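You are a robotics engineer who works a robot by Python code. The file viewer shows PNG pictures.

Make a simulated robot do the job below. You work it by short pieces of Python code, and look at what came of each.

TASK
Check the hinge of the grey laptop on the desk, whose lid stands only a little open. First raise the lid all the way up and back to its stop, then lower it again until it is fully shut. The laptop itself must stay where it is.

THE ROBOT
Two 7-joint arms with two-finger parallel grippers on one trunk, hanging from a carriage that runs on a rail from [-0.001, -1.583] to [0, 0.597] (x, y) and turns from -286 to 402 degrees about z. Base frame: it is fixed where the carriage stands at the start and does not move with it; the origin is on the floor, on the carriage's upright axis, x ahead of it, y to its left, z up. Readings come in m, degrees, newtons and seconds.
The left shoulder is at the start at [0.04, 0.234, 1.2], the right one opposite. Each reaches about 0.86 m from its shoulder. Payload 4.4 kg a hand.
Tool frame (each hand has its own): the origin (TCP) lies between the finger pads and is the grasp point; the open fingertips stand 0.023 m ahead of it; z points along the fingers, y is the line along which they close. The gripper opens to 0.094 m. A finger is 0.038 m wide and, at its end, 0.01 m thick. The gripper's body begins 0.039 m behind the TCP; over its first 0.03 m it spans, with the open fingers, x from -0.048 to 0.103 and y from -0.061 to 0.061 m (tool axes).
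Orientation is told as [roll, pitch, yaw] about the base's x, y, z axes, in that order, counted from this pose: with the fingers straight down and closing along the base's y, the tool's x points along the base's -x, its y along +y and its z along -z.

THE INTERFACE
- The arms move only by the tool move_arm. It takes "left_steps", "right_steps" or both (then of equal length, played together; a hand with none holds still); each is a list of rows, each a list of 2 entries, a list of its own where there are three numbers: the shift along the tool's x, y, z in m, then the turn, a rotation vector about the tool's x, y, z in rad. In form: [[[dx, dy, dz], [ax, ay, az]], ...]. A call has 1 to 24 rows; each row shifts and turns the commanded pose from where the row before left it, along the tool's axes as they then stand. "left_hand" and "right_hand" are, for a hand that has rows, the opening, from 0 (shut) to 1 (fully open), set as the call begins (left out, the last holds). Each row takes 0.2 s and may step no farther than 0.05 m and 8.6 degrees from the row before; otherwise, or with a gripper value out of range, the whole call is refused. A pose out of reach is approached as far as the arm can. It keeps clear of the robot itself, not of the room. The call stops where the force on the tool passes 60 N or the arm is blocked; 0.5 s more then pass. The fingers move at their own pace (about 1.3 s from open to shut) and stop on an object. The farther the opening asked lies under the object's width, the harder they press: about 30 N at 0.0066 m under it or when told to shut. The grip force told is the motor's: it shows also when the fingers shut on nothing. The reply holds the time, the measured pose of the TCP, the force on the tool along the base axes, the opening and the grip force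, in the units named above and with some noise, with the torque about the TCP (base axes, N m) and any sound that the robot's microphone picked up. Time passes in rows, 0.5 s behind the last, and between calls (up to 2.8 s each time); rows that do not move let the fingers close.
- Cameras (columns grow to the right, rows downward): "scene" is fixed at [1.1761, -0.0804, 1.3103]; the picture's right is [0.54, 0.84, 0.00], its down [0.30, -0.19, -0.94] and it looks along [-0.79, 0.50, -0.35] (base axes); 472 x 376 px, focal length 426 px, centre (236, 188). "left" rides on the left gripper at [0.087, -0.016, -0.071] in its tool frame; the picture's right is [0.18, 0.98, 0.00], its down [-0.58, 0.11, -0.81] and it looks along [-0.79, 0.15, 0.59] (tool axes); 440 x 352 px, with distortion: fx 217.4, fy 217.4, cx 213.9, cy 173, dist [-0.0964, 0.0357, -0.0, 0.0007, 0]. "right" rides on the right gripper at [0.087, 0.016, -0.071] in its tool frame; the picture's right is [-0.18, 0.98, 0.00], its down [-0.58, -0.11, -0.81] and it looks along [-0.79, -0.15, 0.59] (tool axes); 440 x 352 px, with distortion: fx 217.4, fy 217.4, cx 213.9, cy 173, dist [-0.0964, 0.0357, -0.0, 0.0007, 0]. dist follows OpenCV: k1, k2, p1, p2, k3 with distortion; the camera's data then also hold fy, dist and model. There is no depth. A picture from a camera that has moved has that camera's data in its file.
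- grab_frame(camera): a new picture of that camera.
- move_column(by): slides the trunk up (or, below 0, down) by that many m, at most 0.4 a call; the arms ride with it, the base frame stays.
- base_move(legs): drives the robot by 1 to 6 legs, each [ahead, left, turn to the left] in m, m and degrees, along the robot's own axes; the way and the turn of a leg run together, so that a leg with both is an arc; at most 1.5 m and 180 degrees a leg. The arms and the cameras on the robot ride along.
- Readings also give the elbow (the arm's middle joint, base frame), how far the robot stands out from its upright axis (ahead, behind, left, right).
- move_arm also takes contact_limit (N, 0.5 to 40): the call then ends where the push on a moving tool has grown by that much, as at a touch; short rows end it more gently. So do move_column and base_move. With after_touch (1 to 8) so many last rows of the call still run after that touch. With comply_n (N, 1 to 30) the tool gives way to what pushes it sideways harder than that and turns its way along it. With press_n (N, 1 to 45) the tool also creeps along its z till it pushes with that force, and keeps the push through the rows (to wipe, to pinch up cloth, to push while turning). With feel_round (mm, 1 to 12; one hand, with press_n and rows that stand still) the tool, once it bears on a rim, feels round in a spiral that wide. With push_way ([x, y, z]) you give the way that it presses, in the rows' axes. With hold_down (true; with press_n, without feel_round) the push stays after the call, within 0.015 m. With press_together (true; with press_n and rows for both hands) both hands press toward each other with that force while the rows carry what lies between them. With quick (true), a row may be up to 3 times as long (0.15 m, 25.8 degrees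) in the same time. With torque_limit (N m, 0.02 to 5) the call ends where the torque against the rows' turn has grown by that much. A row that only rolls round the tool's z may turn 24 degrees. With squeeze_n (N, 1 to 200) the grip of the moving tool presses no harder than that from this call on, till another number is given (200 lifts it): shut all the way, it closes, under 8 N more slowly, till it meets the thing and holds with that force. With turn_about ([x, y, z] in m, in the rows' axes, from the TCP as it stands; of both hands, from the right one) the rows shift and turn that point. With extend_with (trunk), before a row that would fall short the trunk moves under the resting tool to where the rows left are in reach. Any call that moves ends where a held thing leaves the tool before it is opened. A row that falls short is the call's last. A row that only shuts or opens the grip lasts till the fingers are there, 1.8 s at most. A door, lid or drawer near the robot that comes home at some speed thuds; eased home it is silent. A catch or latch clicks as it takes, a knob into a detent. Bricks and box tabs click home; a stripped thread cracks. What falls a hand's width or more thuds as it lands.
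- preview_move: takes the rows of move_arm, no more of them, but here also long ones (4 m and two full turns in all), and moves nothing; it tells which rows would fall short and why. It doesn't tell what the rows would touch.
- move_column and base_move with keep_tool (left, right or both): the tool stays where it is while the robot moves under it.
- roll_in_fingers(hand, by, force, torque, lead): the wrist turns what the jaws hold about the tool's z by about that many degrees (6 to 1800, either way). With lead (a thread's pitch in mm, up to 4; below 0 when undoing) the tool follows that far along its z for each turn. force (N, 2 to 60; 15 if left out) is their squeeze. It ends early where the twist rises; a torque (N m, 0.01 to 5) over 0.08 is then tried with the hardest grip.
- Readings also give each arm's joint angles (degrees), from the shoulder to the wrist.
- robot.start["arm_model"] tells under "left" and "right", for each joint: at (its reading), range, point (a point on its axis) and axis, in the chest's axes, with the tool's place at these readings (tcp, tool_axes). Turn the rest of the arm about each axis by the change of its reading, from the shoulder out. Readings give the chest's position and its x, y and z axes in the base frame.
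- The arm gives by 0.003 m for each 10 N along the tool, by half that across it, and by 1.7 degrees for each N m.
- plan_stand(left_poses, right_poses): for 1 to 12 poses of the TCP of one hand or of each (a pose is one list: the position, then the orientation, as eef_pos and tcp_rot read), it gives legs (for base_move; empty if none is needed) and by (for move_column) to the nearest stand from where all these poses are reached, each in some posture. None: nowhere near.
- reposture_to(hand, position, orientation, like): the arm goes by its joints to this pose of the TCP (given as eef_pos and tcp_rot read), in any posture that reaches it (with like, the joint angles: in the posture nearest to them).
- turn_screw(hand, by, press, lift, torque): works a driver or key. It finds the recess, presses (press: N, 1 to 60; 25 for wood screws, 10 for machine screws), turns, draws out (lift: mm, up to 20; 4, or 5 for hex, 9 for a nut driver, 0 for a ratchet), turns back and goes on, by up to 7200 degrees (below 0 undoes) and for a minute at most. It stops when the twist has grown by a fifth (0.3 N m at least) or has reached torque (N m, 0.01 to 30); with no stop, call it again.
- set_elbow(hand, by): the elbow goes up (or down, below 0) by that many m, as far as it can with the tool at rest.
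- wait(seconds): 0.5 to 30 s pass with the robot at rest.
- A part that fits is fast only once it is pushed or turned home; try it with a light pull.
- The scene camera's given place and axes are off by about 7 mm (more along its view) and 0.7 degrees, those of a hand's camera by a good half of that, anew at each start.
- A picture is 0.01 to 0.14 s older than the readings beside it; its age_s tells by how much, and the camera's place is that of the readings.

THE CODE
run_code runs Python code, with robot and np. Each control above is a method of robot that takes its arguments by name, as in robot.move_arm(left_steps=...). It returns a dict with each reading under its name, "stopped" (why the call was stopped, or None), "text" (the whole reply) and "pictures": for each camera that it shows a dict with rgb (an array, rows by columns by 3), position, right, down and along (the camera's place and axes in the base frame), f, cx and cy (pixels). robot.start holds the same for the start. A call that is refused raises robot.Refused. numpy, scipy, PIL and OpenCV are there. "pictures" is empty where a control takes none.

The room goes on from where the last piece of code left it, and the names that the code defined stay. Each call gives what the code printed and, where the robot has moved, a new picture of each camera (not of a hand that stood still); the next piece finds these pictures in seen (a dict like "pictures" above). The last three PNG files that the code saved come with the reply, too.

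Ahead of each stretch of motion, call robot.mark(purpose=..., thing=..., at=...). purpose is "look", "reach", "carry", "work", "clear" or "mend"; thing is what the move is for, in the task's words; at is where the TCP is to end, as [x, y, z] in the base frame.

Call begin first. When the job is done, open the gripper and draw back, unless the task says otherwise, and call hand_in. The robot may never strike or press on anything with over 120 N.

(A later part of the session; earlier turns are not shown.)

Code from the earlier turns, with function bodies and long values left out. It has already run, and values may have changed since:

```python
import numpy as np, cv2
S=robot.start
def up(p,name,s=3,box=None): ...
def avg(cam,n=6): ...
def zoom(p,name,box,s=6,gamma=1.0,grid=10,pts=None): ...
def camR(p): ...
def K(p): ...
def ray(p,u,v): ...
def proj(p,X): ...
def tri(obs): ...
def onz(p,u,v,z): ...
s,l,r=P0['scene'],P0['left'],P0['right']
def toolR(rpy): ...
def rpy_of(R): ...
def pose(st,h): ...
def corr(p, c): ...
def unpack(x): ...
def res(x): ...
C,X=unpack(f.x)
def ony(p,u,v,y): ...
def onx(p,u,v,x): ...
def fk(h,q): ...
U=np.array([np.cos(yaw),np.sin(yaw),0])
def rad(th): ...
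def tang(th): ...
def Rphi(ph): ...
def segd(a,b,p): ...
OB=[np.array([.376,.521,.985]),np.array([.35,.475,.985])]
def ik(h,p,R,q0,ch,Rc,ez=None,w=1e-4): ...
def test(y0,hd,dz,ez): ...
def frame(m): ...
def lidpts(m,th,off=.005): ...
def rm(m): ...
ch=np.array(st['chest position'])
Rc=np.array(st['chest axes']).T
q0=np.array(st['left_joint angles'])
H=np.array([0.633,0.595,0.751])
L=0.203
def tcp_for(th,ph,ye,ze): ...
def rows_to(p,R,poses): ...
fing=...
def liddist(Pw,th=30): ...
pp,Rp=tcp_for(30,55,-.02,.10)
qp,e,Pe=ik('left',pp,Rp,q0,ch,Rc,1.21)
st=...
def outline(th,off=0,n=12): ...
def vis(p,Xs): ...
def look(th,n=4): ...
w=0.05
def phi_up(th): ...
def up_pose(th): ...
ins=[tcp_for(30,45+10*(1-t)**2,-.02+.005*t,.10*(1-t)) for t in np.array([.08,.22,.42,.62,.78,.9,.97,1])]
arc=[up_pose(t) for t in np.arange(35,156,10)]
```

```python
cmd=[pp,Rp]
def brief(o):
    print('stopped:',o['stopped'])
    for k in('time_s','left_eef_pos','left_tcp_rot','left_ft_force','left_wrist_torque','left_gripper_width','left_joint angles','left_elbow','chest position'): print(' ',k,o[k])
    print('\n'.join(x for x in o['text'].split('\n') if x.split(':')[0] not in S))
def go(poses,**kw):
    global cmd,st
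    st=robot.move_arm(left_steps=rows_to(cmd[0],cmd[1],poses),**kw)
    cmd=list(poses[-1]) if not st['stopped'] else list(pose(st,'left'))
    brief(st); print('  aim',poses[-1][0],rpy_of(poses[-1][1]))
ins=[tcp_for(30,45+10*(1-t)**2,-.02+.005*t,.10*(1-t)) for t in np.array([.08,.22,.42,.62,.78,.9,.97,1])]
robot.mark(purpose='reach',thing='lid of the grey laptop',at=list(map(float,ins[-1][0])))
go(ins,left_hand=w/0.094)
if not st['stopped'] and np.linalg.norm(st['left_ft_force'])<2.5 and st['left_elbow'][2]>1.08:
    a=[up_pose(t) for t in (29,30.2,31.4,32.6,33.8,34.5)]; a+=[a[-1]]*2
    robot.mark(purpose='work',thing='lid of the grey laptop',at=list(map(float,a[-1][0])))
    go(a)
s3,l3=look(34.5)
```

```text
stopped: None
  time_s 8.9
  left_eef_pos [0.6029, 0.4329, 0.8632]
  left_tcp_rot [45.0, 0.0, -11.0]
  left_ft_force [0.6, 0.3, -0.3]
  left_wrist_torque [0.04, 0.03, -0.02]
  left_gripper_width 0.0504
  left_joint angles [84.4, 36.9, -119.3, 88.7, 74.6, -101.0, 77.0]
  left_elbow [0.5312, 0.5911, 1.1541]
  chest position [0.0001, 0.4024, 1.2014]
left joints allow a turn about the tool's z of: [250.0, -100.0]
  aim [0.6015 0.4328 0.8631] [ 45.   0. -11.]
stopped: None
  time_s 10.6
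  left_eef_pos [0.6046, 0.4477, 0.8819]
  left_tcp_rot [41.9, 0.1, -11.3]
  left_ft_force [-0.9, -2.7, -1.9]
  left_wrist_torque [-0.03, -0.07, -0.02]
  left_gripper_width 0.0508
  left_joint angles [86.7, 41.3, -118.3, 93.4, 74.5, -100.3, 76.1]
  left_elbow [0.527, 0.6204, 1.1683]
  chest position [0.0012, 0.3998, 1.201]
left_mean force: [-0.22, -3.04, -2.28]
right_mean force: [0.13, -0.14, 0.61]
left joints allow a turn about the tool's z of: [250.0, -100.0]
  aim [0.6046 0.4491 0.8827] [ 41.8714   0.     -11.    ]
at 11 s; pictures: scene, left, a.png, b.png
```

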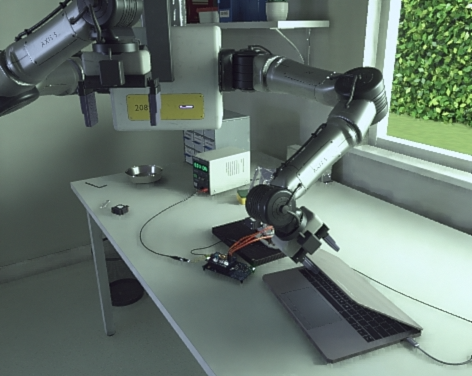

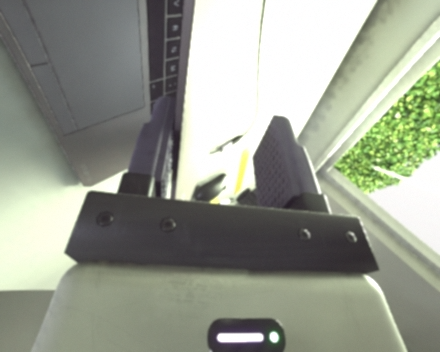

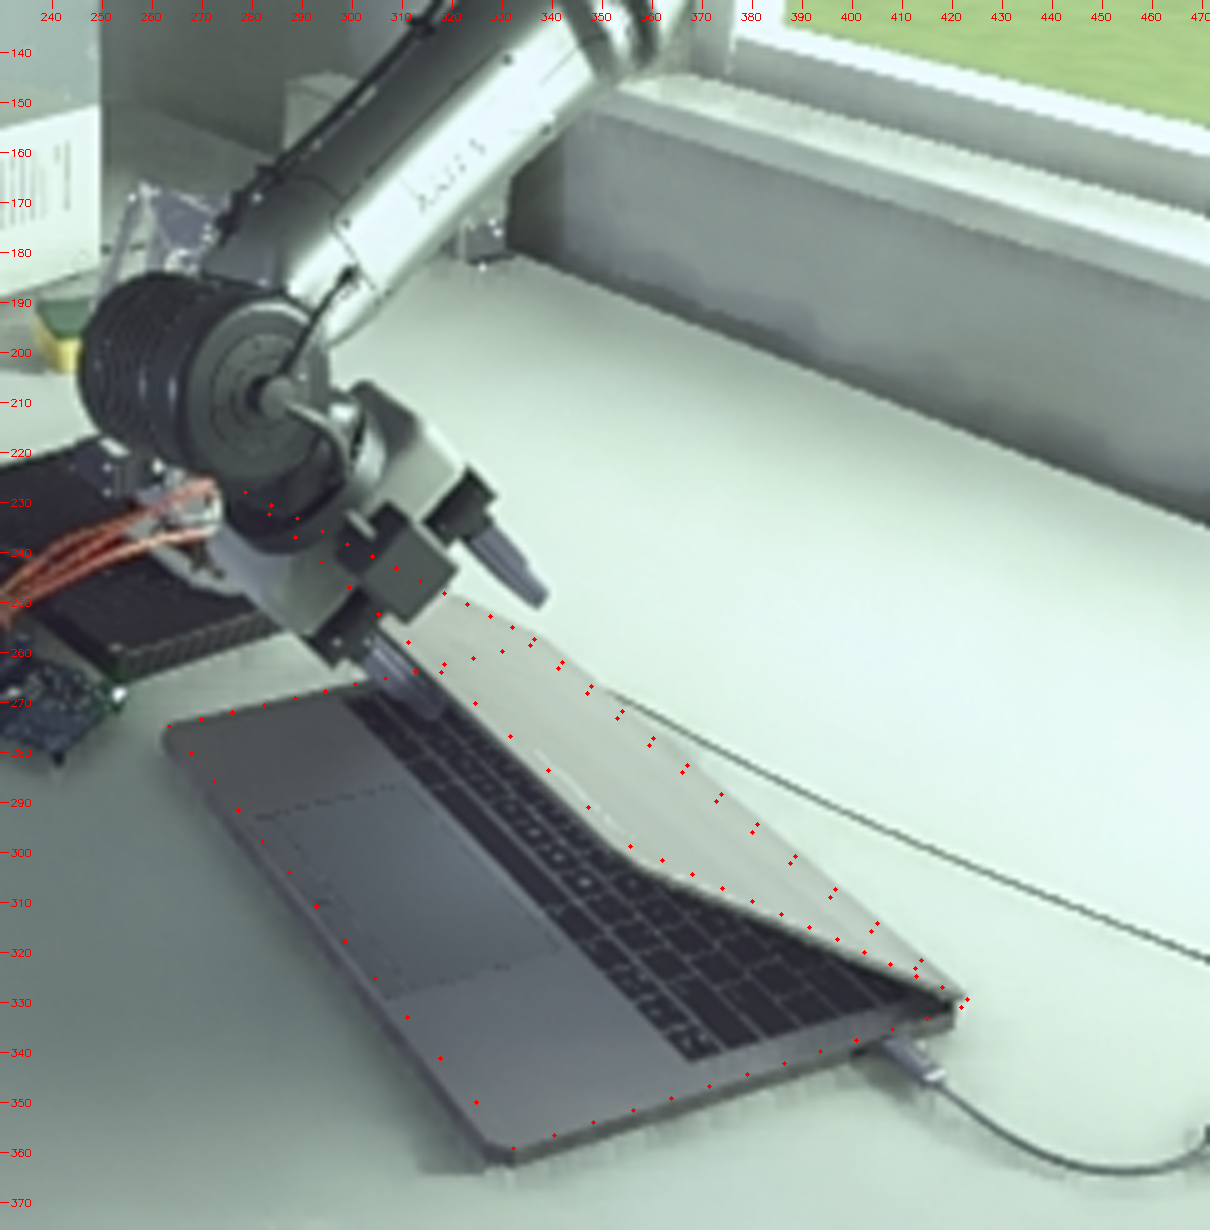

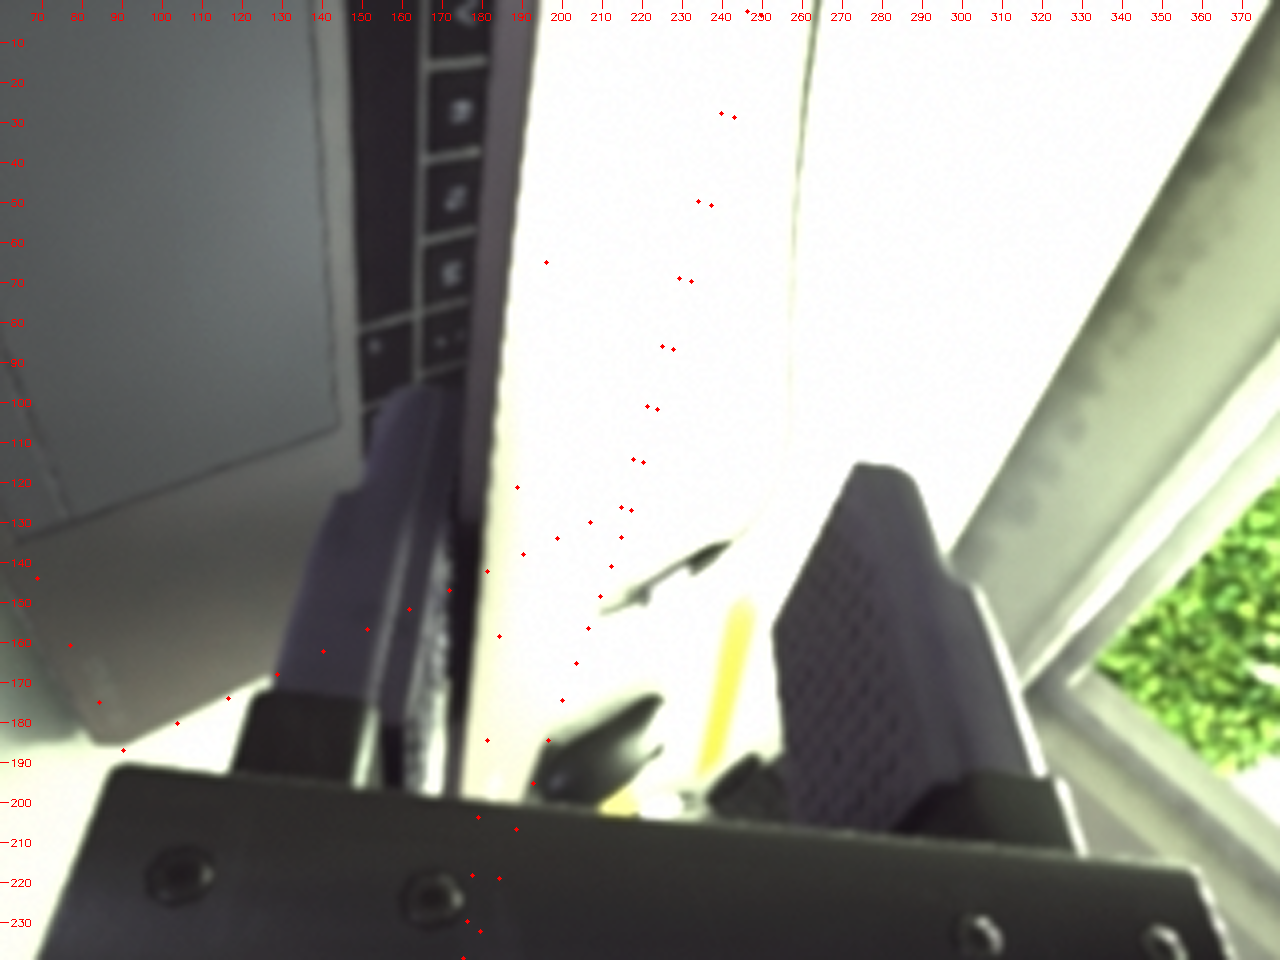

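```python
def shift(p,box,m=6):
    g=lambda a:cv2.cvtColor(a,cv2.COLOR_RGB2GRAY).astype(np.float32)
    x0,y0,x1,y1=box;k=6
    T=cv2.resize(g(s['rgb'])[y0:y1,x0:x1],None,fx=k,fy=k,interpolation=cv2.INTER_CUBIC)
    I=cv2.resize(g(p['rgb'])[y0-m:y1+m,x0-m:x1+m],None,fx=k,fy=k,interpolation=cv2.INTER_CUBIC)
    _,v,_,loc=cv2.minMaxLoc(cv2.matchTemplate(I,T,cv2.TM_CCOEFF_NORMED)); return round(loc[0]/k-m,2),round(loc[1]/k-m,2),round(v,2)
def basecheck(p): print('FL',shift(p,(257,270,275,286)),'FR',shift(p,(318,348,346,368)),'plug',shift(p,(398,335,424,350)))
basecheck(s3)
ths=[35.5,37.5,40.5,44,48,52,56,60,64,68,72,75,77.5,79]
a=[up_pose(t) for t in ths]
robot.mark(purpose='work',thing='lid of the grey laptop',at=list(map(float,a[-1][0])))
go(a)
s4,l4=look(77.5); basecheck(s4)
F=np.array(st['left_ft_force']);print('tang',F@tang(78),'rad',F@rad(78))
```

```text
FL (0.17, -0.17, 1.0) FR (0.0, 0.0, 0.99) plug (0.0, 0.0, 0.99)
stopped: None
  time_s 13.8
  left_eef_pos [0.6312, 0.5798, 0.9549]
  left_tcp_rot [10.9, -0.2, -11.2]
  left_ft_force [-0.4, -2.3, -0.4]
  left_wrist_torque [0.03, 0.0, -0.03]
  left_gripper_width 0.0506
  left_joint angles [95.3, 74.2, -110.5, 105.0, 80.4, -83.3, 52.5]
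  left_elbow [0.4482, 0.8125, 1.2004]
  chest position [-0.0011, 0.4023, 1.2]
left joints allow a turn about the tool's z of: [220.0, -120.0]
  aim [0.6303 0.5811 0.955 ] [ 10.9333   0.     -11.    ]
FL (0.33, -0.17, 0.99) FR (0.0, 0.0, 0.99) plug (0.17, 0.0, 0.97)
tang -2.3662258516376578 rad 0.09402059321280905
at 14 s; pictures: scene, left, a.png, b.png
```

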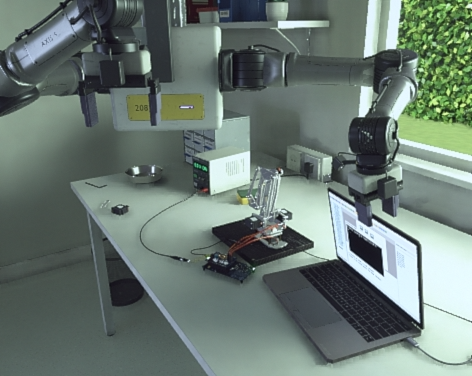

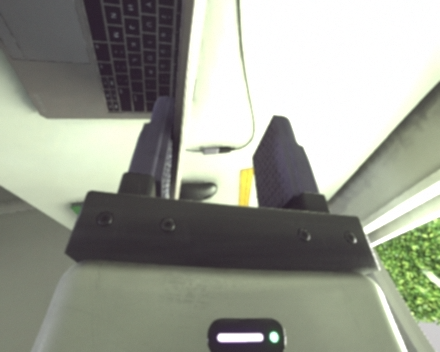

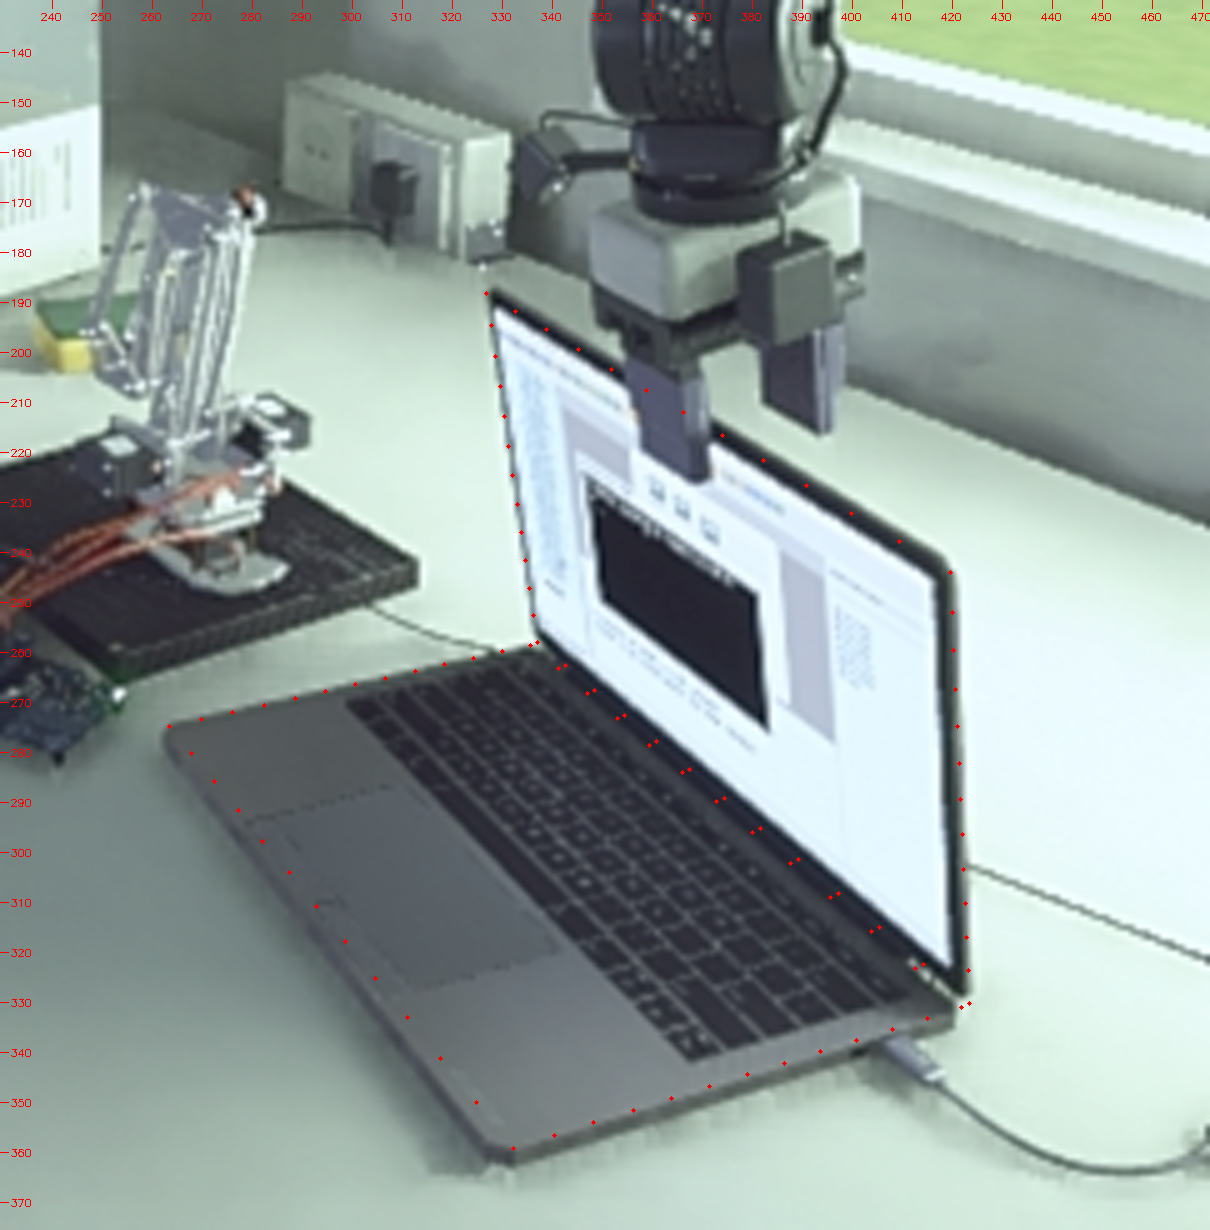

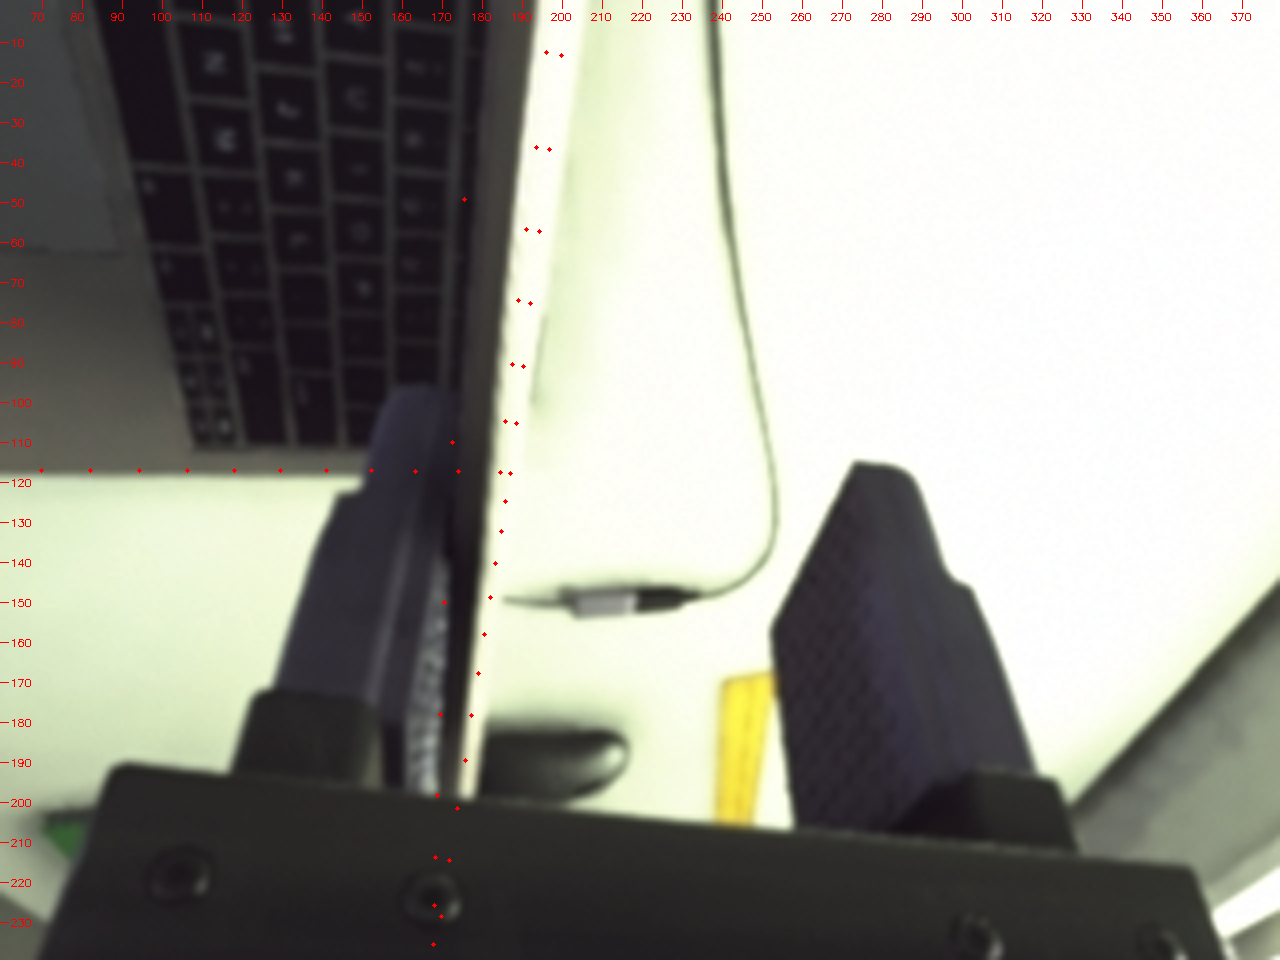

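```python
def th_now():
    p=np.array(st['left_eef_pos']); T=np.arange(60,175,.05); return T[np.argmin([np.linalg.norm(up_pose(t)[0]-p) for t in T])]
robot.mark(purpose='work',thing='lid of the grey laptop',at=list(map(float,up_pose(130)[0])))
go([up_pose(t) for t in (80.5,83,86.5,90.5,94.5,98,101,103.5,105.5,107)])
a=avg('scene',2); basecheck(a)
if abs(shift(a,(318,348,346,368))[1])<1:
    go([up_pose(t) for t in np.arange(108,117.1,1)],contact_limit=1.2)
t=th_now(); s5,l5=look(t-.7); basecheck(s5)
F=np.array(st['left_ft_force']);print(t,'tang',F@tang(t),'rad',F@rad(t))
```

```text
stopped: None
  time_s 16.2
  left_eef_pos [0.6482, 0.6742, 0.9426]
  left_tcp_rot [-8.8, -0.2, -11.2]
  left_ft_force [-0.4, -1.5, 1.6]
  left_wrist_torque [-0.07, 0.05, 0.01]
  left_gripper_width 0.0506
  left_joint angles [91.7, 87.2, -107.6, 95.3, 96.7, -70.0, 26.0]
  left_elbow [0.3926, 0.8733, 1.1924]
  chest position [-0.0011, 0.4024, 1.2]
left joints allow a turn about the tool's z of: [190.0, -140.0]
  aim [0.6484 0.6742 0.9419] [ -8.5333  -0.     -11.    ]
FL (0.33, -0.17, 0.98) FR (0.0, 0.0, 0.99) plug (0.17, 0.0, 0.98)
stopped: stopped in row 3 (left hand): the force on the tool changed by as much as was asked; the commanded pose now lies on the row's line, as far along as the tool got
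  time_s 17.2
  left_eef_pos [0.6491, 0.6765, 0.9401]
  left_tcp_rot [-9.7, 0.0, -11.2]
  left_ft_force [-0.4, -0.4, 0.1]
  left_wrist_torque [0.04, -0.01, -0.02]
  left_gripper_width 0.0502
  left_joint angles [91.2, 87.3, -107.4, 94.4, 98.0, -69.6, 24.6]
  left_elbow [0.389, 0.8742, 1.1895]
  chest position [-0.0011, 0.4026, 1.2]
left joints allow a turn about the tool's z of: [190.0, -140.0]
stopped in row 3 (left hand): the force on the tool changed by as much as was asked; the commanded pose now lies on the row's line, as far along as the tool got
  aim [0.6543 0.7047 0.9265] [-15.4857   0.     -11.    ]
FL (0.17, -0.17, 0.98) FR (0.0, 0.0, 0.99) plug (0.17, 0.0, 0.98)
107.84999999999728 tang -0.4770517085155055 rad -0.04856667941071475
at 17 s; pictures: scene, left, a.png, b.png
```

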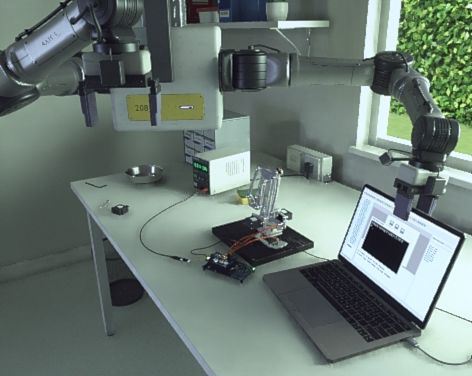

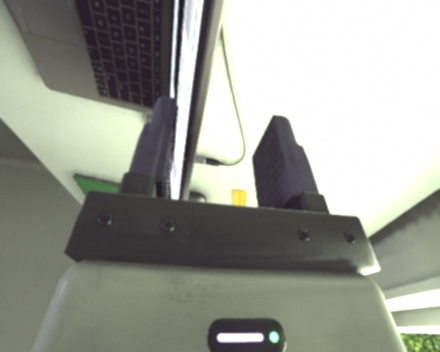

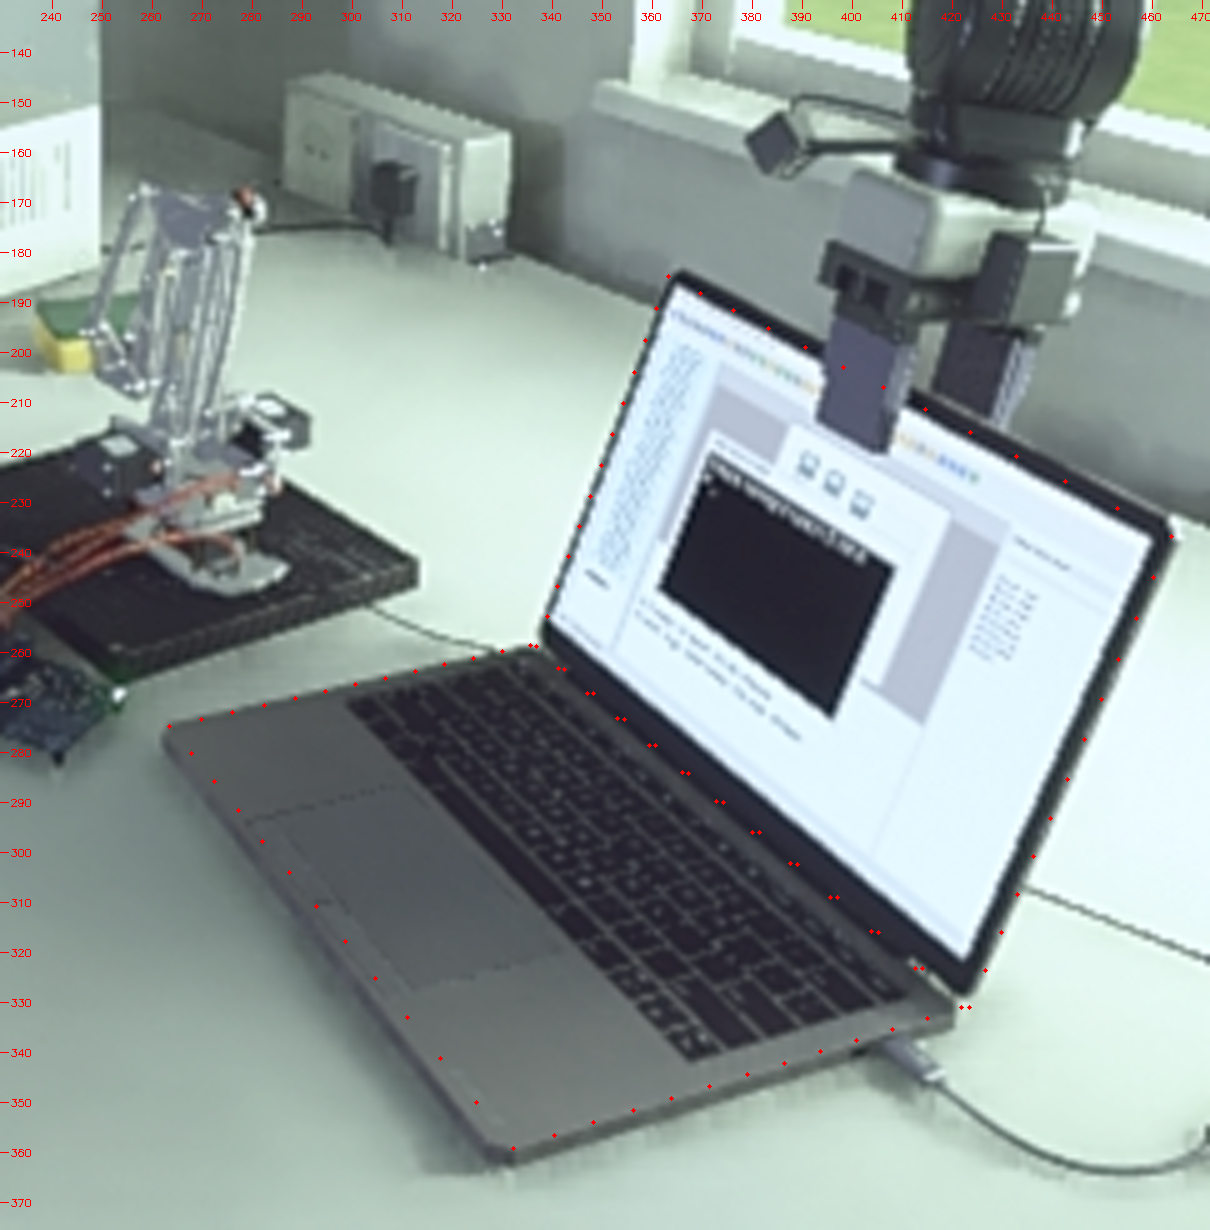

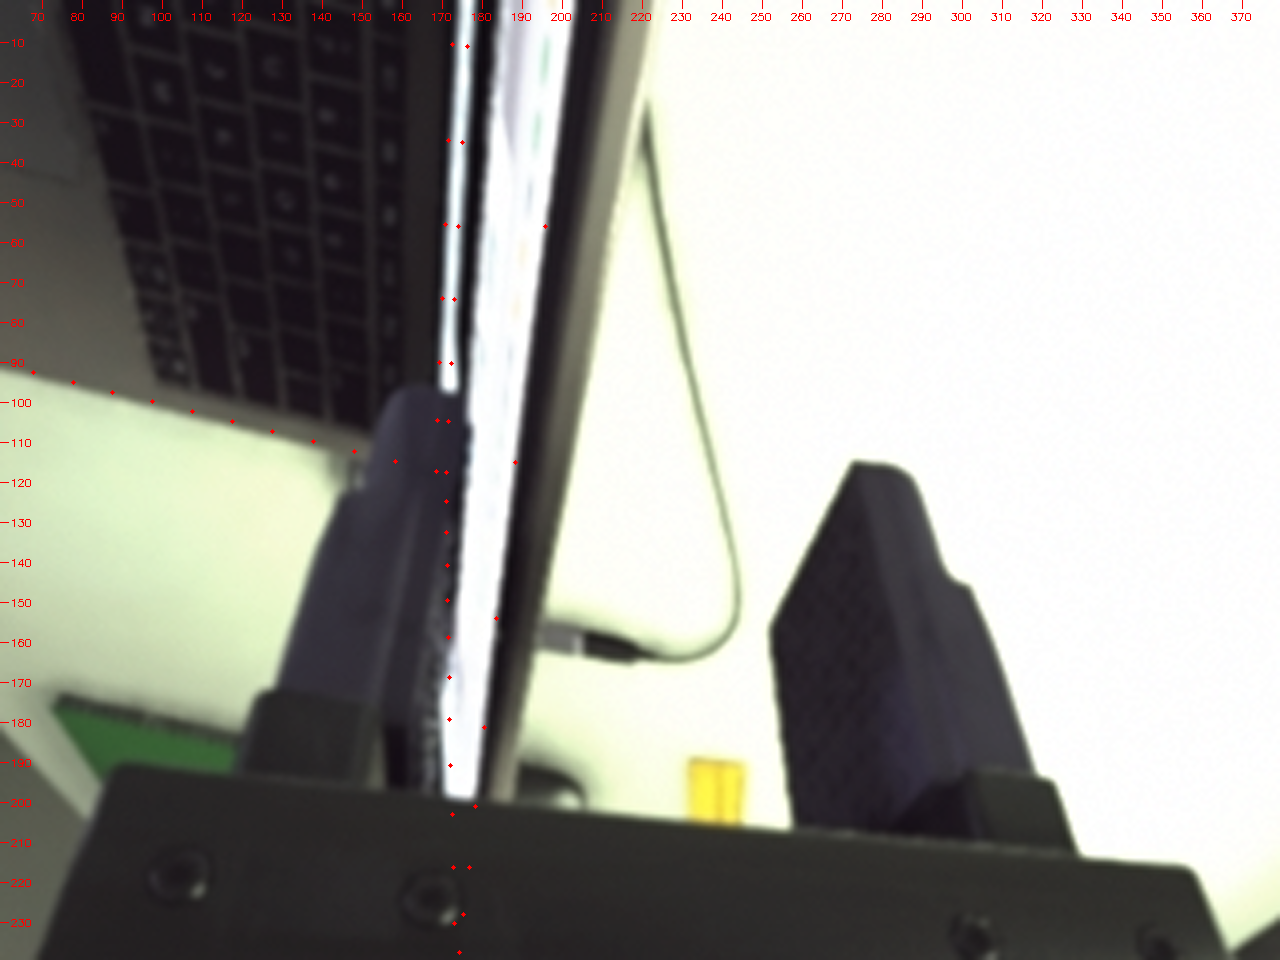

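```python
t=th_now(); cmd=list(up_pose(t))
for end in (115,121,126,131,136):
    go([up_pose(x) for x in np.linspace(t,end,int(round(end-t))+1)[1:]],contact_limit=3.0 if end==115 else 2.2)
    t=end if not st['stopped'] else th_now()
    cmd=list(up_pose(t))
    a=avg('scene',3); basecheck(a)
    F=np.array(st['left_ft_force']);print(t,'tang',F@tang(t),'rad',F@rad(t))
    sh=shift(a,(318,348,346,368))
    if st['stopped'] or abs(sh[1])>.6 or abs(sh[0])>.6 or sh[2]<.9 or F@tang(t)<-2.5: break
s6,l6=look(t)
```

```text
stopped: None
  time_s 19.0
  left_eef_pos [0.6529, 0.6976, 0.93]
  left_tcp_rot [-14.8, 0.0, -11.2]
  left_ft_force [-1.0, -1.2, 2.2]
  left_wrist_torque [-0.08, 0.03, 0.0]
  left_gripper_width 0.0505
  left_joint angles [89.3, 88.5, -107.8, 89.8, 105.0, -66.7, 16.2]
  left_elbow [0.3844, 0.8801, 1.1915]
  chest position [-0.001, 0.4024, 1.2]
left joints allow a turn about the tool's z of: [180.0, -150.0]
  aim [0.6532 0.6988 0.93  ] [-14.0952   0.     -11.    ]
FL (0.5, -0.33, 0.95) FR (0.0, 0.0, 0.99) plug (0.17, 0.0, 0.98)
115 tang -2.170279486566508 rad 1.4154134767948214
stopped: None
  time_s 20.6
  left_eef_pos [0.6554, 0.7149, 0.9196]
  left_tcp_rot [-19.1, 0.0, -11.1]
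  left_ft_force [0.2, -1.1, 0.9]
  left_wrist_torque [-0.01, 0.02, -0.01]
  left_gripper_width 0.0505
  left_joint angles [87.4, 88.9, -108.6, 85.5, 111.9, -64.5, 8.5]
  left_elbow [0.3834, 0.8789, 1.1897]
  chest position [-0.0012, 0.4024, 1.2]
left joints allow a turn about the tool's z of: [180.0, -160.0]
  aim [0.6565 0.7161 0.9188] [-18.2667   0.     -11.    ]
FL (0.5, -0.33, 0.95) FR (0.0, 0.0, 0.99) plug (0.17, 0.0, 0.98)
121 tang -1.3563838165605464 rad 0.23497243783626262
stopped: None
  time_s 22.1
  left_eef_pos [0.6582, 0.7281, 0.9073]
  left_tcp_rot [-22.6, -0.1, -10.9]
  left_ft_force [-0.1, -0.7, 0.6]
  left_wrist_torque [-0.05, -0.01, 0.01]
  left_gripper_width 0.05
  left_joint angles [85.4, 88.5, -109.4, 81.4, 118.4, -63.3, 1.8]
  left_elbow [0.3853, 0.8801, 1.1867]
  chest position [-0.0009, 0.4024, 1.1999]
left joints allow a turn about the tool's z of: [170.0, -170.0]
  aim [0.6592 0.7296 0.9081] [-21.7429   0.     -11.    ]
FL (0.5, -0.33, 0.92) FR (0.0, 0.0, 0.99) plug (0.33, 0.0, 0.97)
126 tang -0.9240150748541093 rad 0.07030453810030649
stopped: stopped in row 5 (left hand): the force on the tool changed by as much as was asked; the commanded pose now lies on the row's line, as far along as the tool got
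  time_s 23.9
  left_eef_pos [0.6616, 0.7419, 0.8947]
  left_tcp_rot [-25.9, 0.0, -11.1]
  left_ft_force [-1.2, -0.6, 0.2]
  left_wrist_torque [0.02, 0.05, -0.02]
  left_gripper_width 0.0499
  left_joint angles [83.1, 87.4, -110.4, 76.5, 125.6, -63.0, -5.5]
  left_elbow [0.388, 0.8739, 1.1839]
  chest position [-0.0011, 0.4025, 1.2]
left joints allow a turn about the tool's z of: [160.0, -170.0]
stopped in row 5 (left hand): the force on the tool changed by as much as was asked; the commanded pose now lies on the row's line, as far along as the tool got
  aim [0.6616 0.7422 0.8963] [-25.219   0.    -11.   ]
FL (0.17, -0.17, 0.92) FR (0.0, 0.0, 0.99) plug (0.33, 0.0, 0.97)
131.29999999999595 tang -0.7464946563214783 rad -0.3895936265865621
at 24 s; pictures: scene, left, a.png, b.png
```

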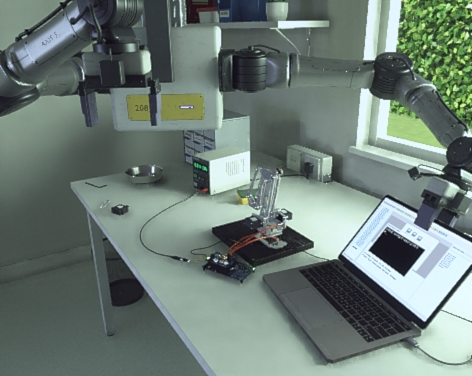

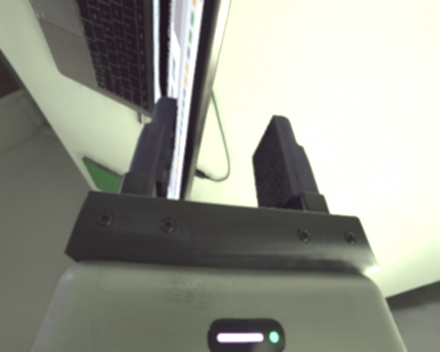

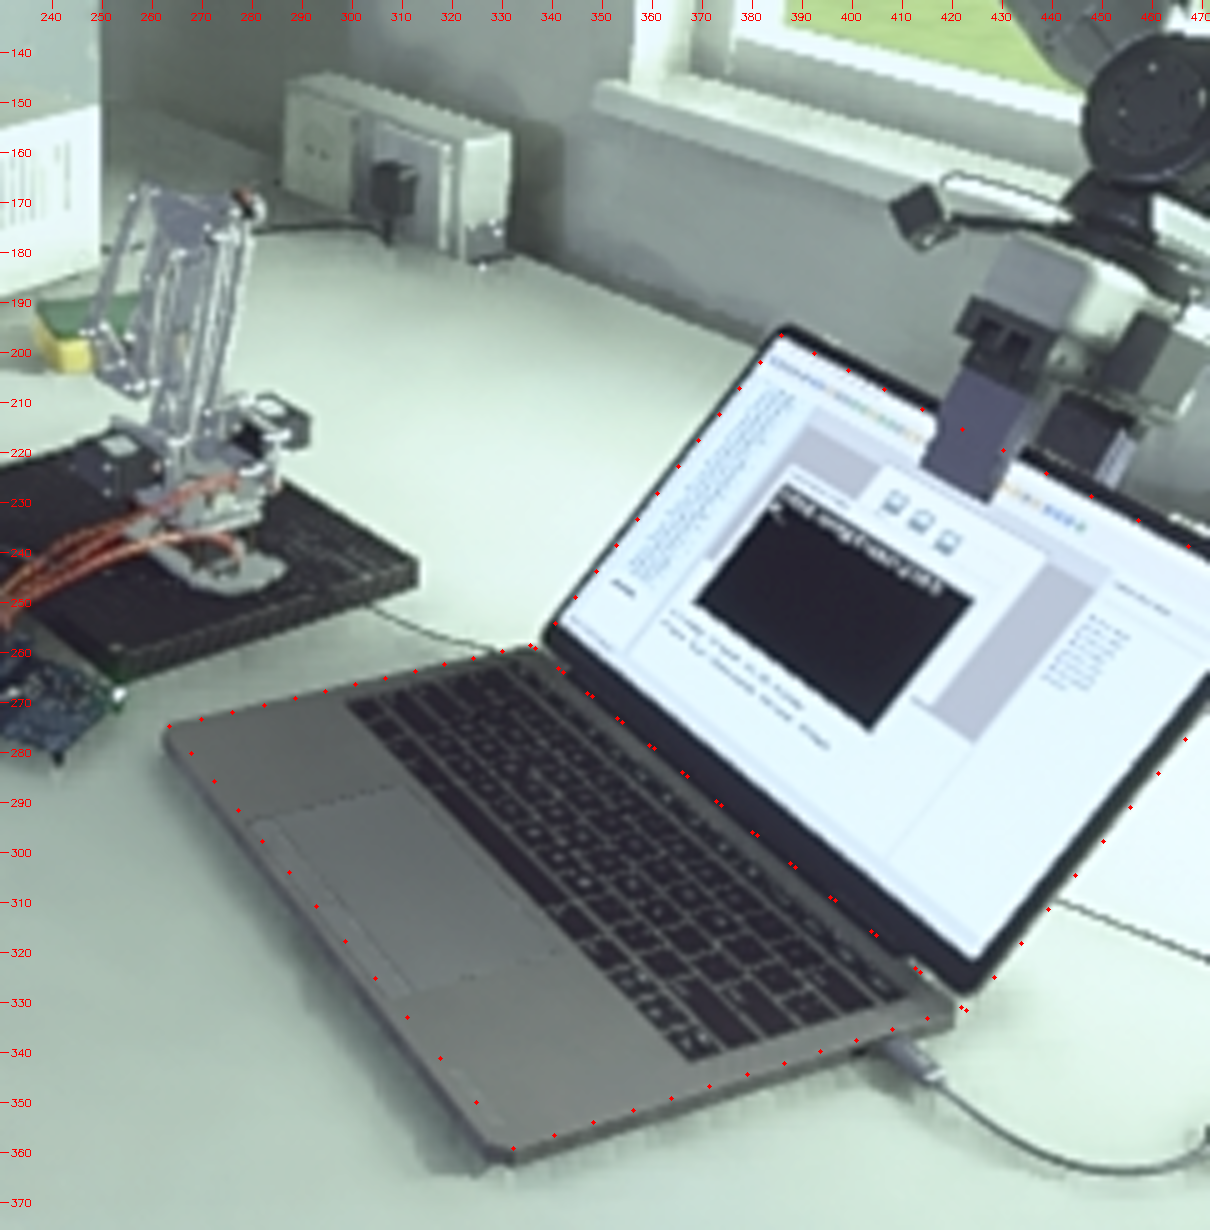

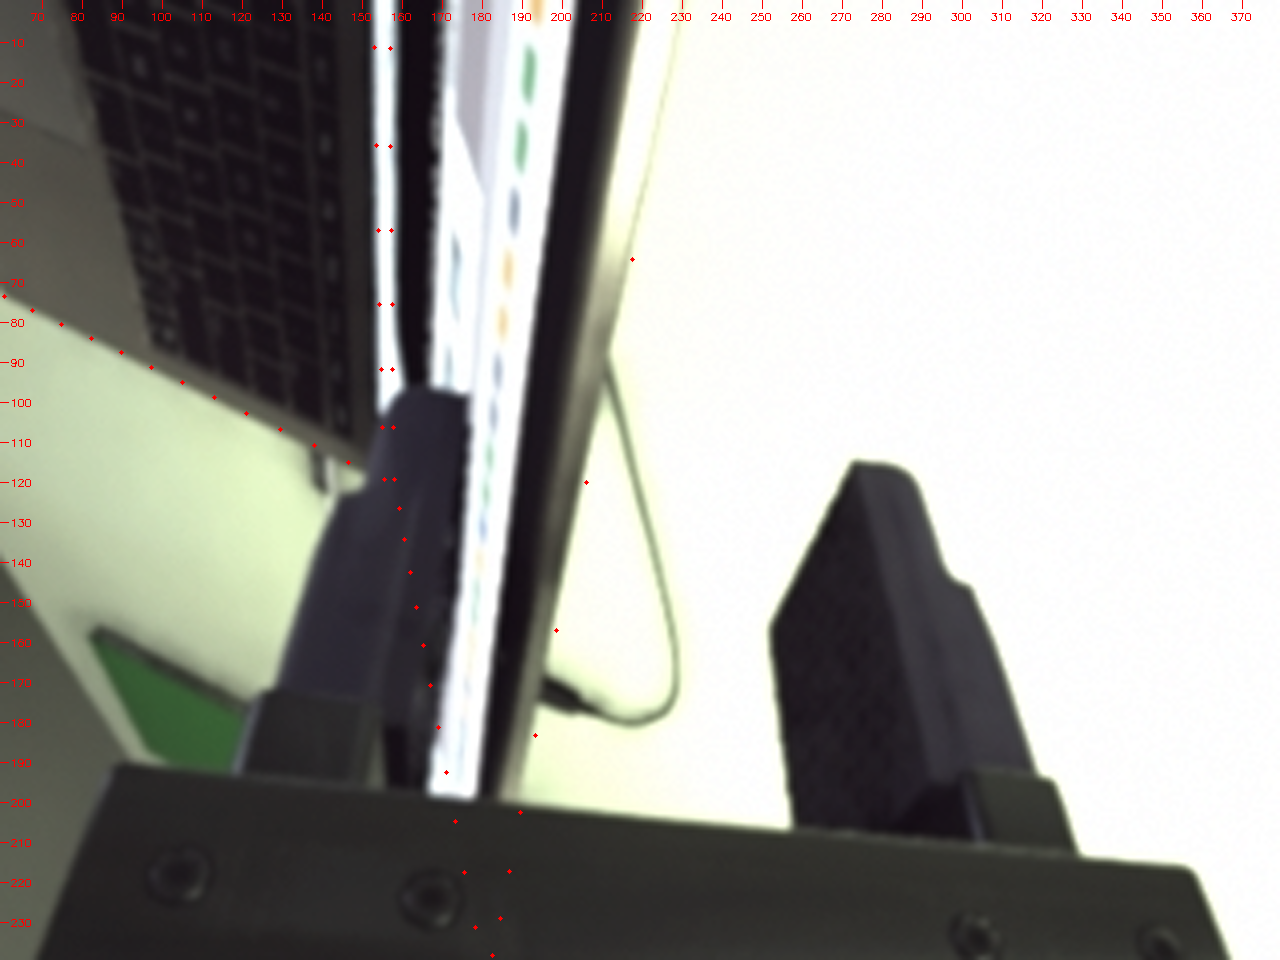

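```python
cmd=list(pose(st,'left'))
go([up_pose(x) for x in (131.7,132.1,132.5,132.5,132.5,132.5)])
t=132.5
s7,l7=look(t); basecheck(s7)
F=np.array(st['left_mean force']);print(t,'tang',F@tang(t),'rad',F@rad(t))
```

```text
stopped: None
  time_s 25.2
  left_eef_pos [0.6627, 0.7438, 0.8938]
  left_tcp_rot [-25.9, 0.0, -11.2]
  left_ft_force [-0.2, -0.6, 1.0]
  left_wrist_torque [-0.04, -0.05, -0.01]
  left_gripper_width 0.0506
  left_joint angles [82.7, 87.3, -110.5, 75.8, 126.1, -63.0, -6.3]
  left_elbow [0.3865, 0.8763, 1.1837]
  chest position [-0.0011, 0.4025, 1.2]
left_mean force: [-0.14, -0.68, 1.45]
right_mean force: [0.3, 0.06, 0.17]
left joints allow a turn about the tool's z of: [160.0, -180.0]
  aim [0.6623 0.7457 0.8926] [-26.2619   0.     -11.    ]
FL (0.33, -0.17, 0.92) FR (0.0, 0.0, 0.99) plug (0.33, 0.0, 0.97)
132.5 tang -1.4914382851316434 rad 0.6000440773292108
at 25 s; pictures: scene, a.png, b.png
```

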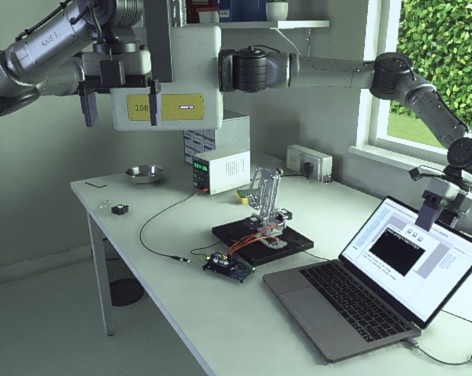

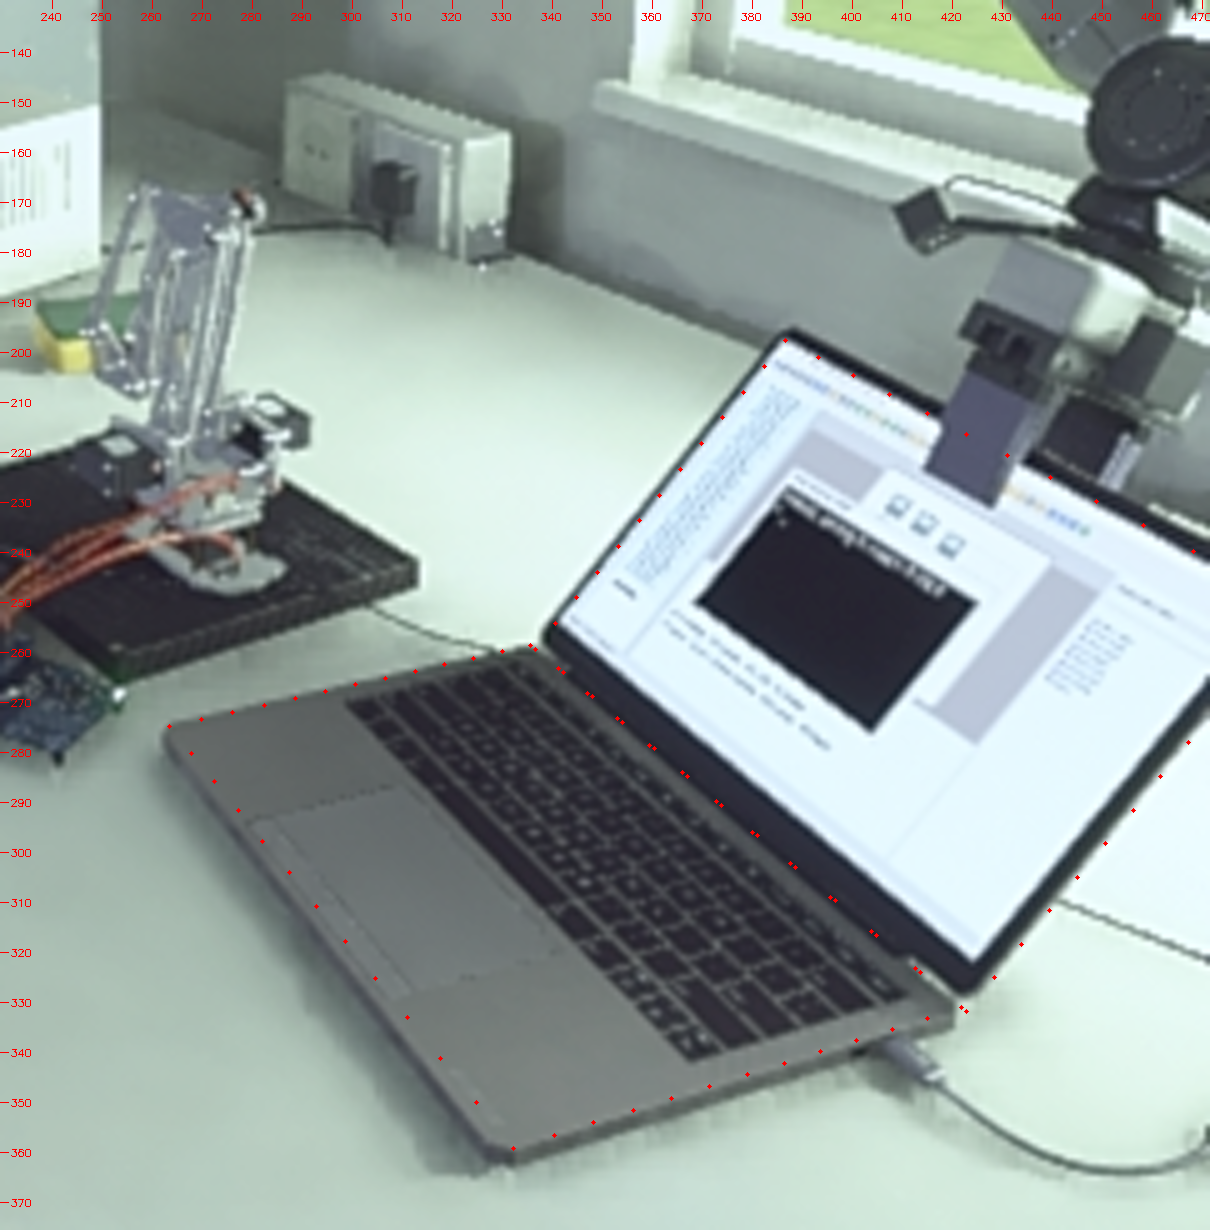

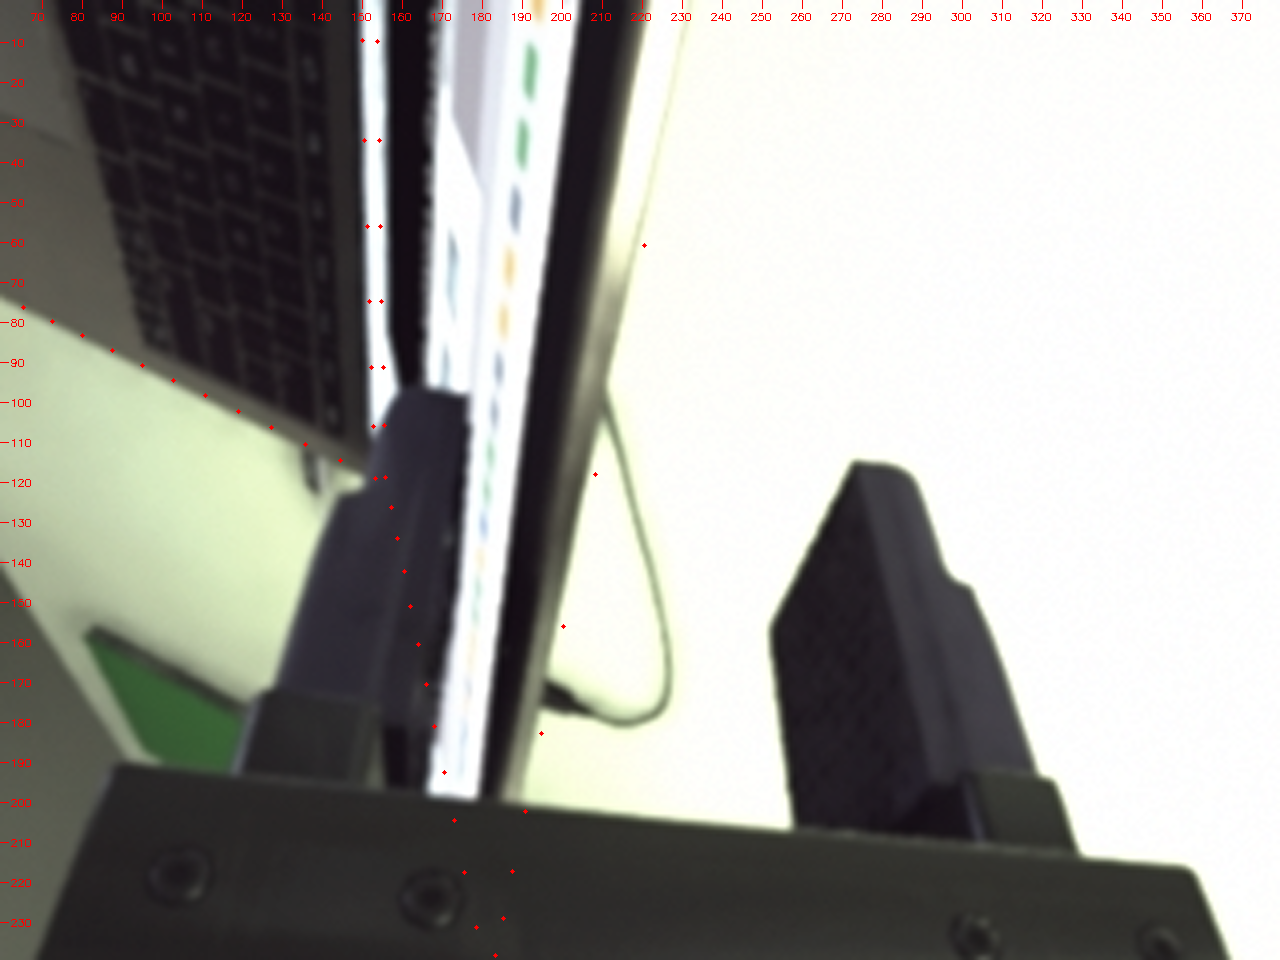

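```python
robot.mark(purpose='work',thing='lid of the grey laptop',at=list(map(float,up_pose(138)[0])))
for end in (136,139,142,145,148):
    go([up_pose(x) for x in np.linspace(t,end,5)[1:]],contact_limit=4.0)
    t=end if not st['stopped'] else th_now()
    a=avg('scene',3); basecheck(a)
    F=np.array(st['left_ft_force']);print(t,'tang',F@tang(t),'rad',F@rad(t))
    sh=shift(a,(318,348,346,368))
    if st['stopped'] or abs(sh[1])>.4 or abs(sh[0])>.6 or sh[2]<.9 or F@tang(t)<-2.8: break
s8,l8=look(t)
```

```text
stopped: stopped in row 4 (left hand): the force on the tool changed by as much as was asked; the commanded pose now lies on the row's line, as far along as the tool got
  time_s 26.9
  left_eef_pos [0.663, 0.7511, 0.8863]
  left_tcp_rot [-28.6, 0.1, -11.2]
  left_ft_force [0.2, -0.9, 1.4]
  left_wrist_torque [-0.09, -0.01, -0.05]
  left_gripper_width 0.0507
  left_joint angles [80.7, 86.4, -111.0, 72.4, 131.6, -63.1, -11.4]
  left_elbow [0.3936, 0.8732, 1.179]
  chest position [-0.001, 0.4024, 1.2]
left joints allow a turn about the tool's z of: [160.0, -180.0]
stopped in row 4 (left hand): the force on the tool changed by as much as was asked; the commanded pose now lies on the row's line, as far along as the tool got
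  aim [0.6638 0.7537 0.8835] [-28.6952   0.     -11.    ]
FL (0.17, -0.17, 0.94) FR (0.0, 0.0, 0.99) plug (0.17, 0.0, 0.97)
134.84999999999576 tang -1.5866364449016874 rad 0.3963854045030964
at 27 s; pictures: scene, left, a.png, b.png
```

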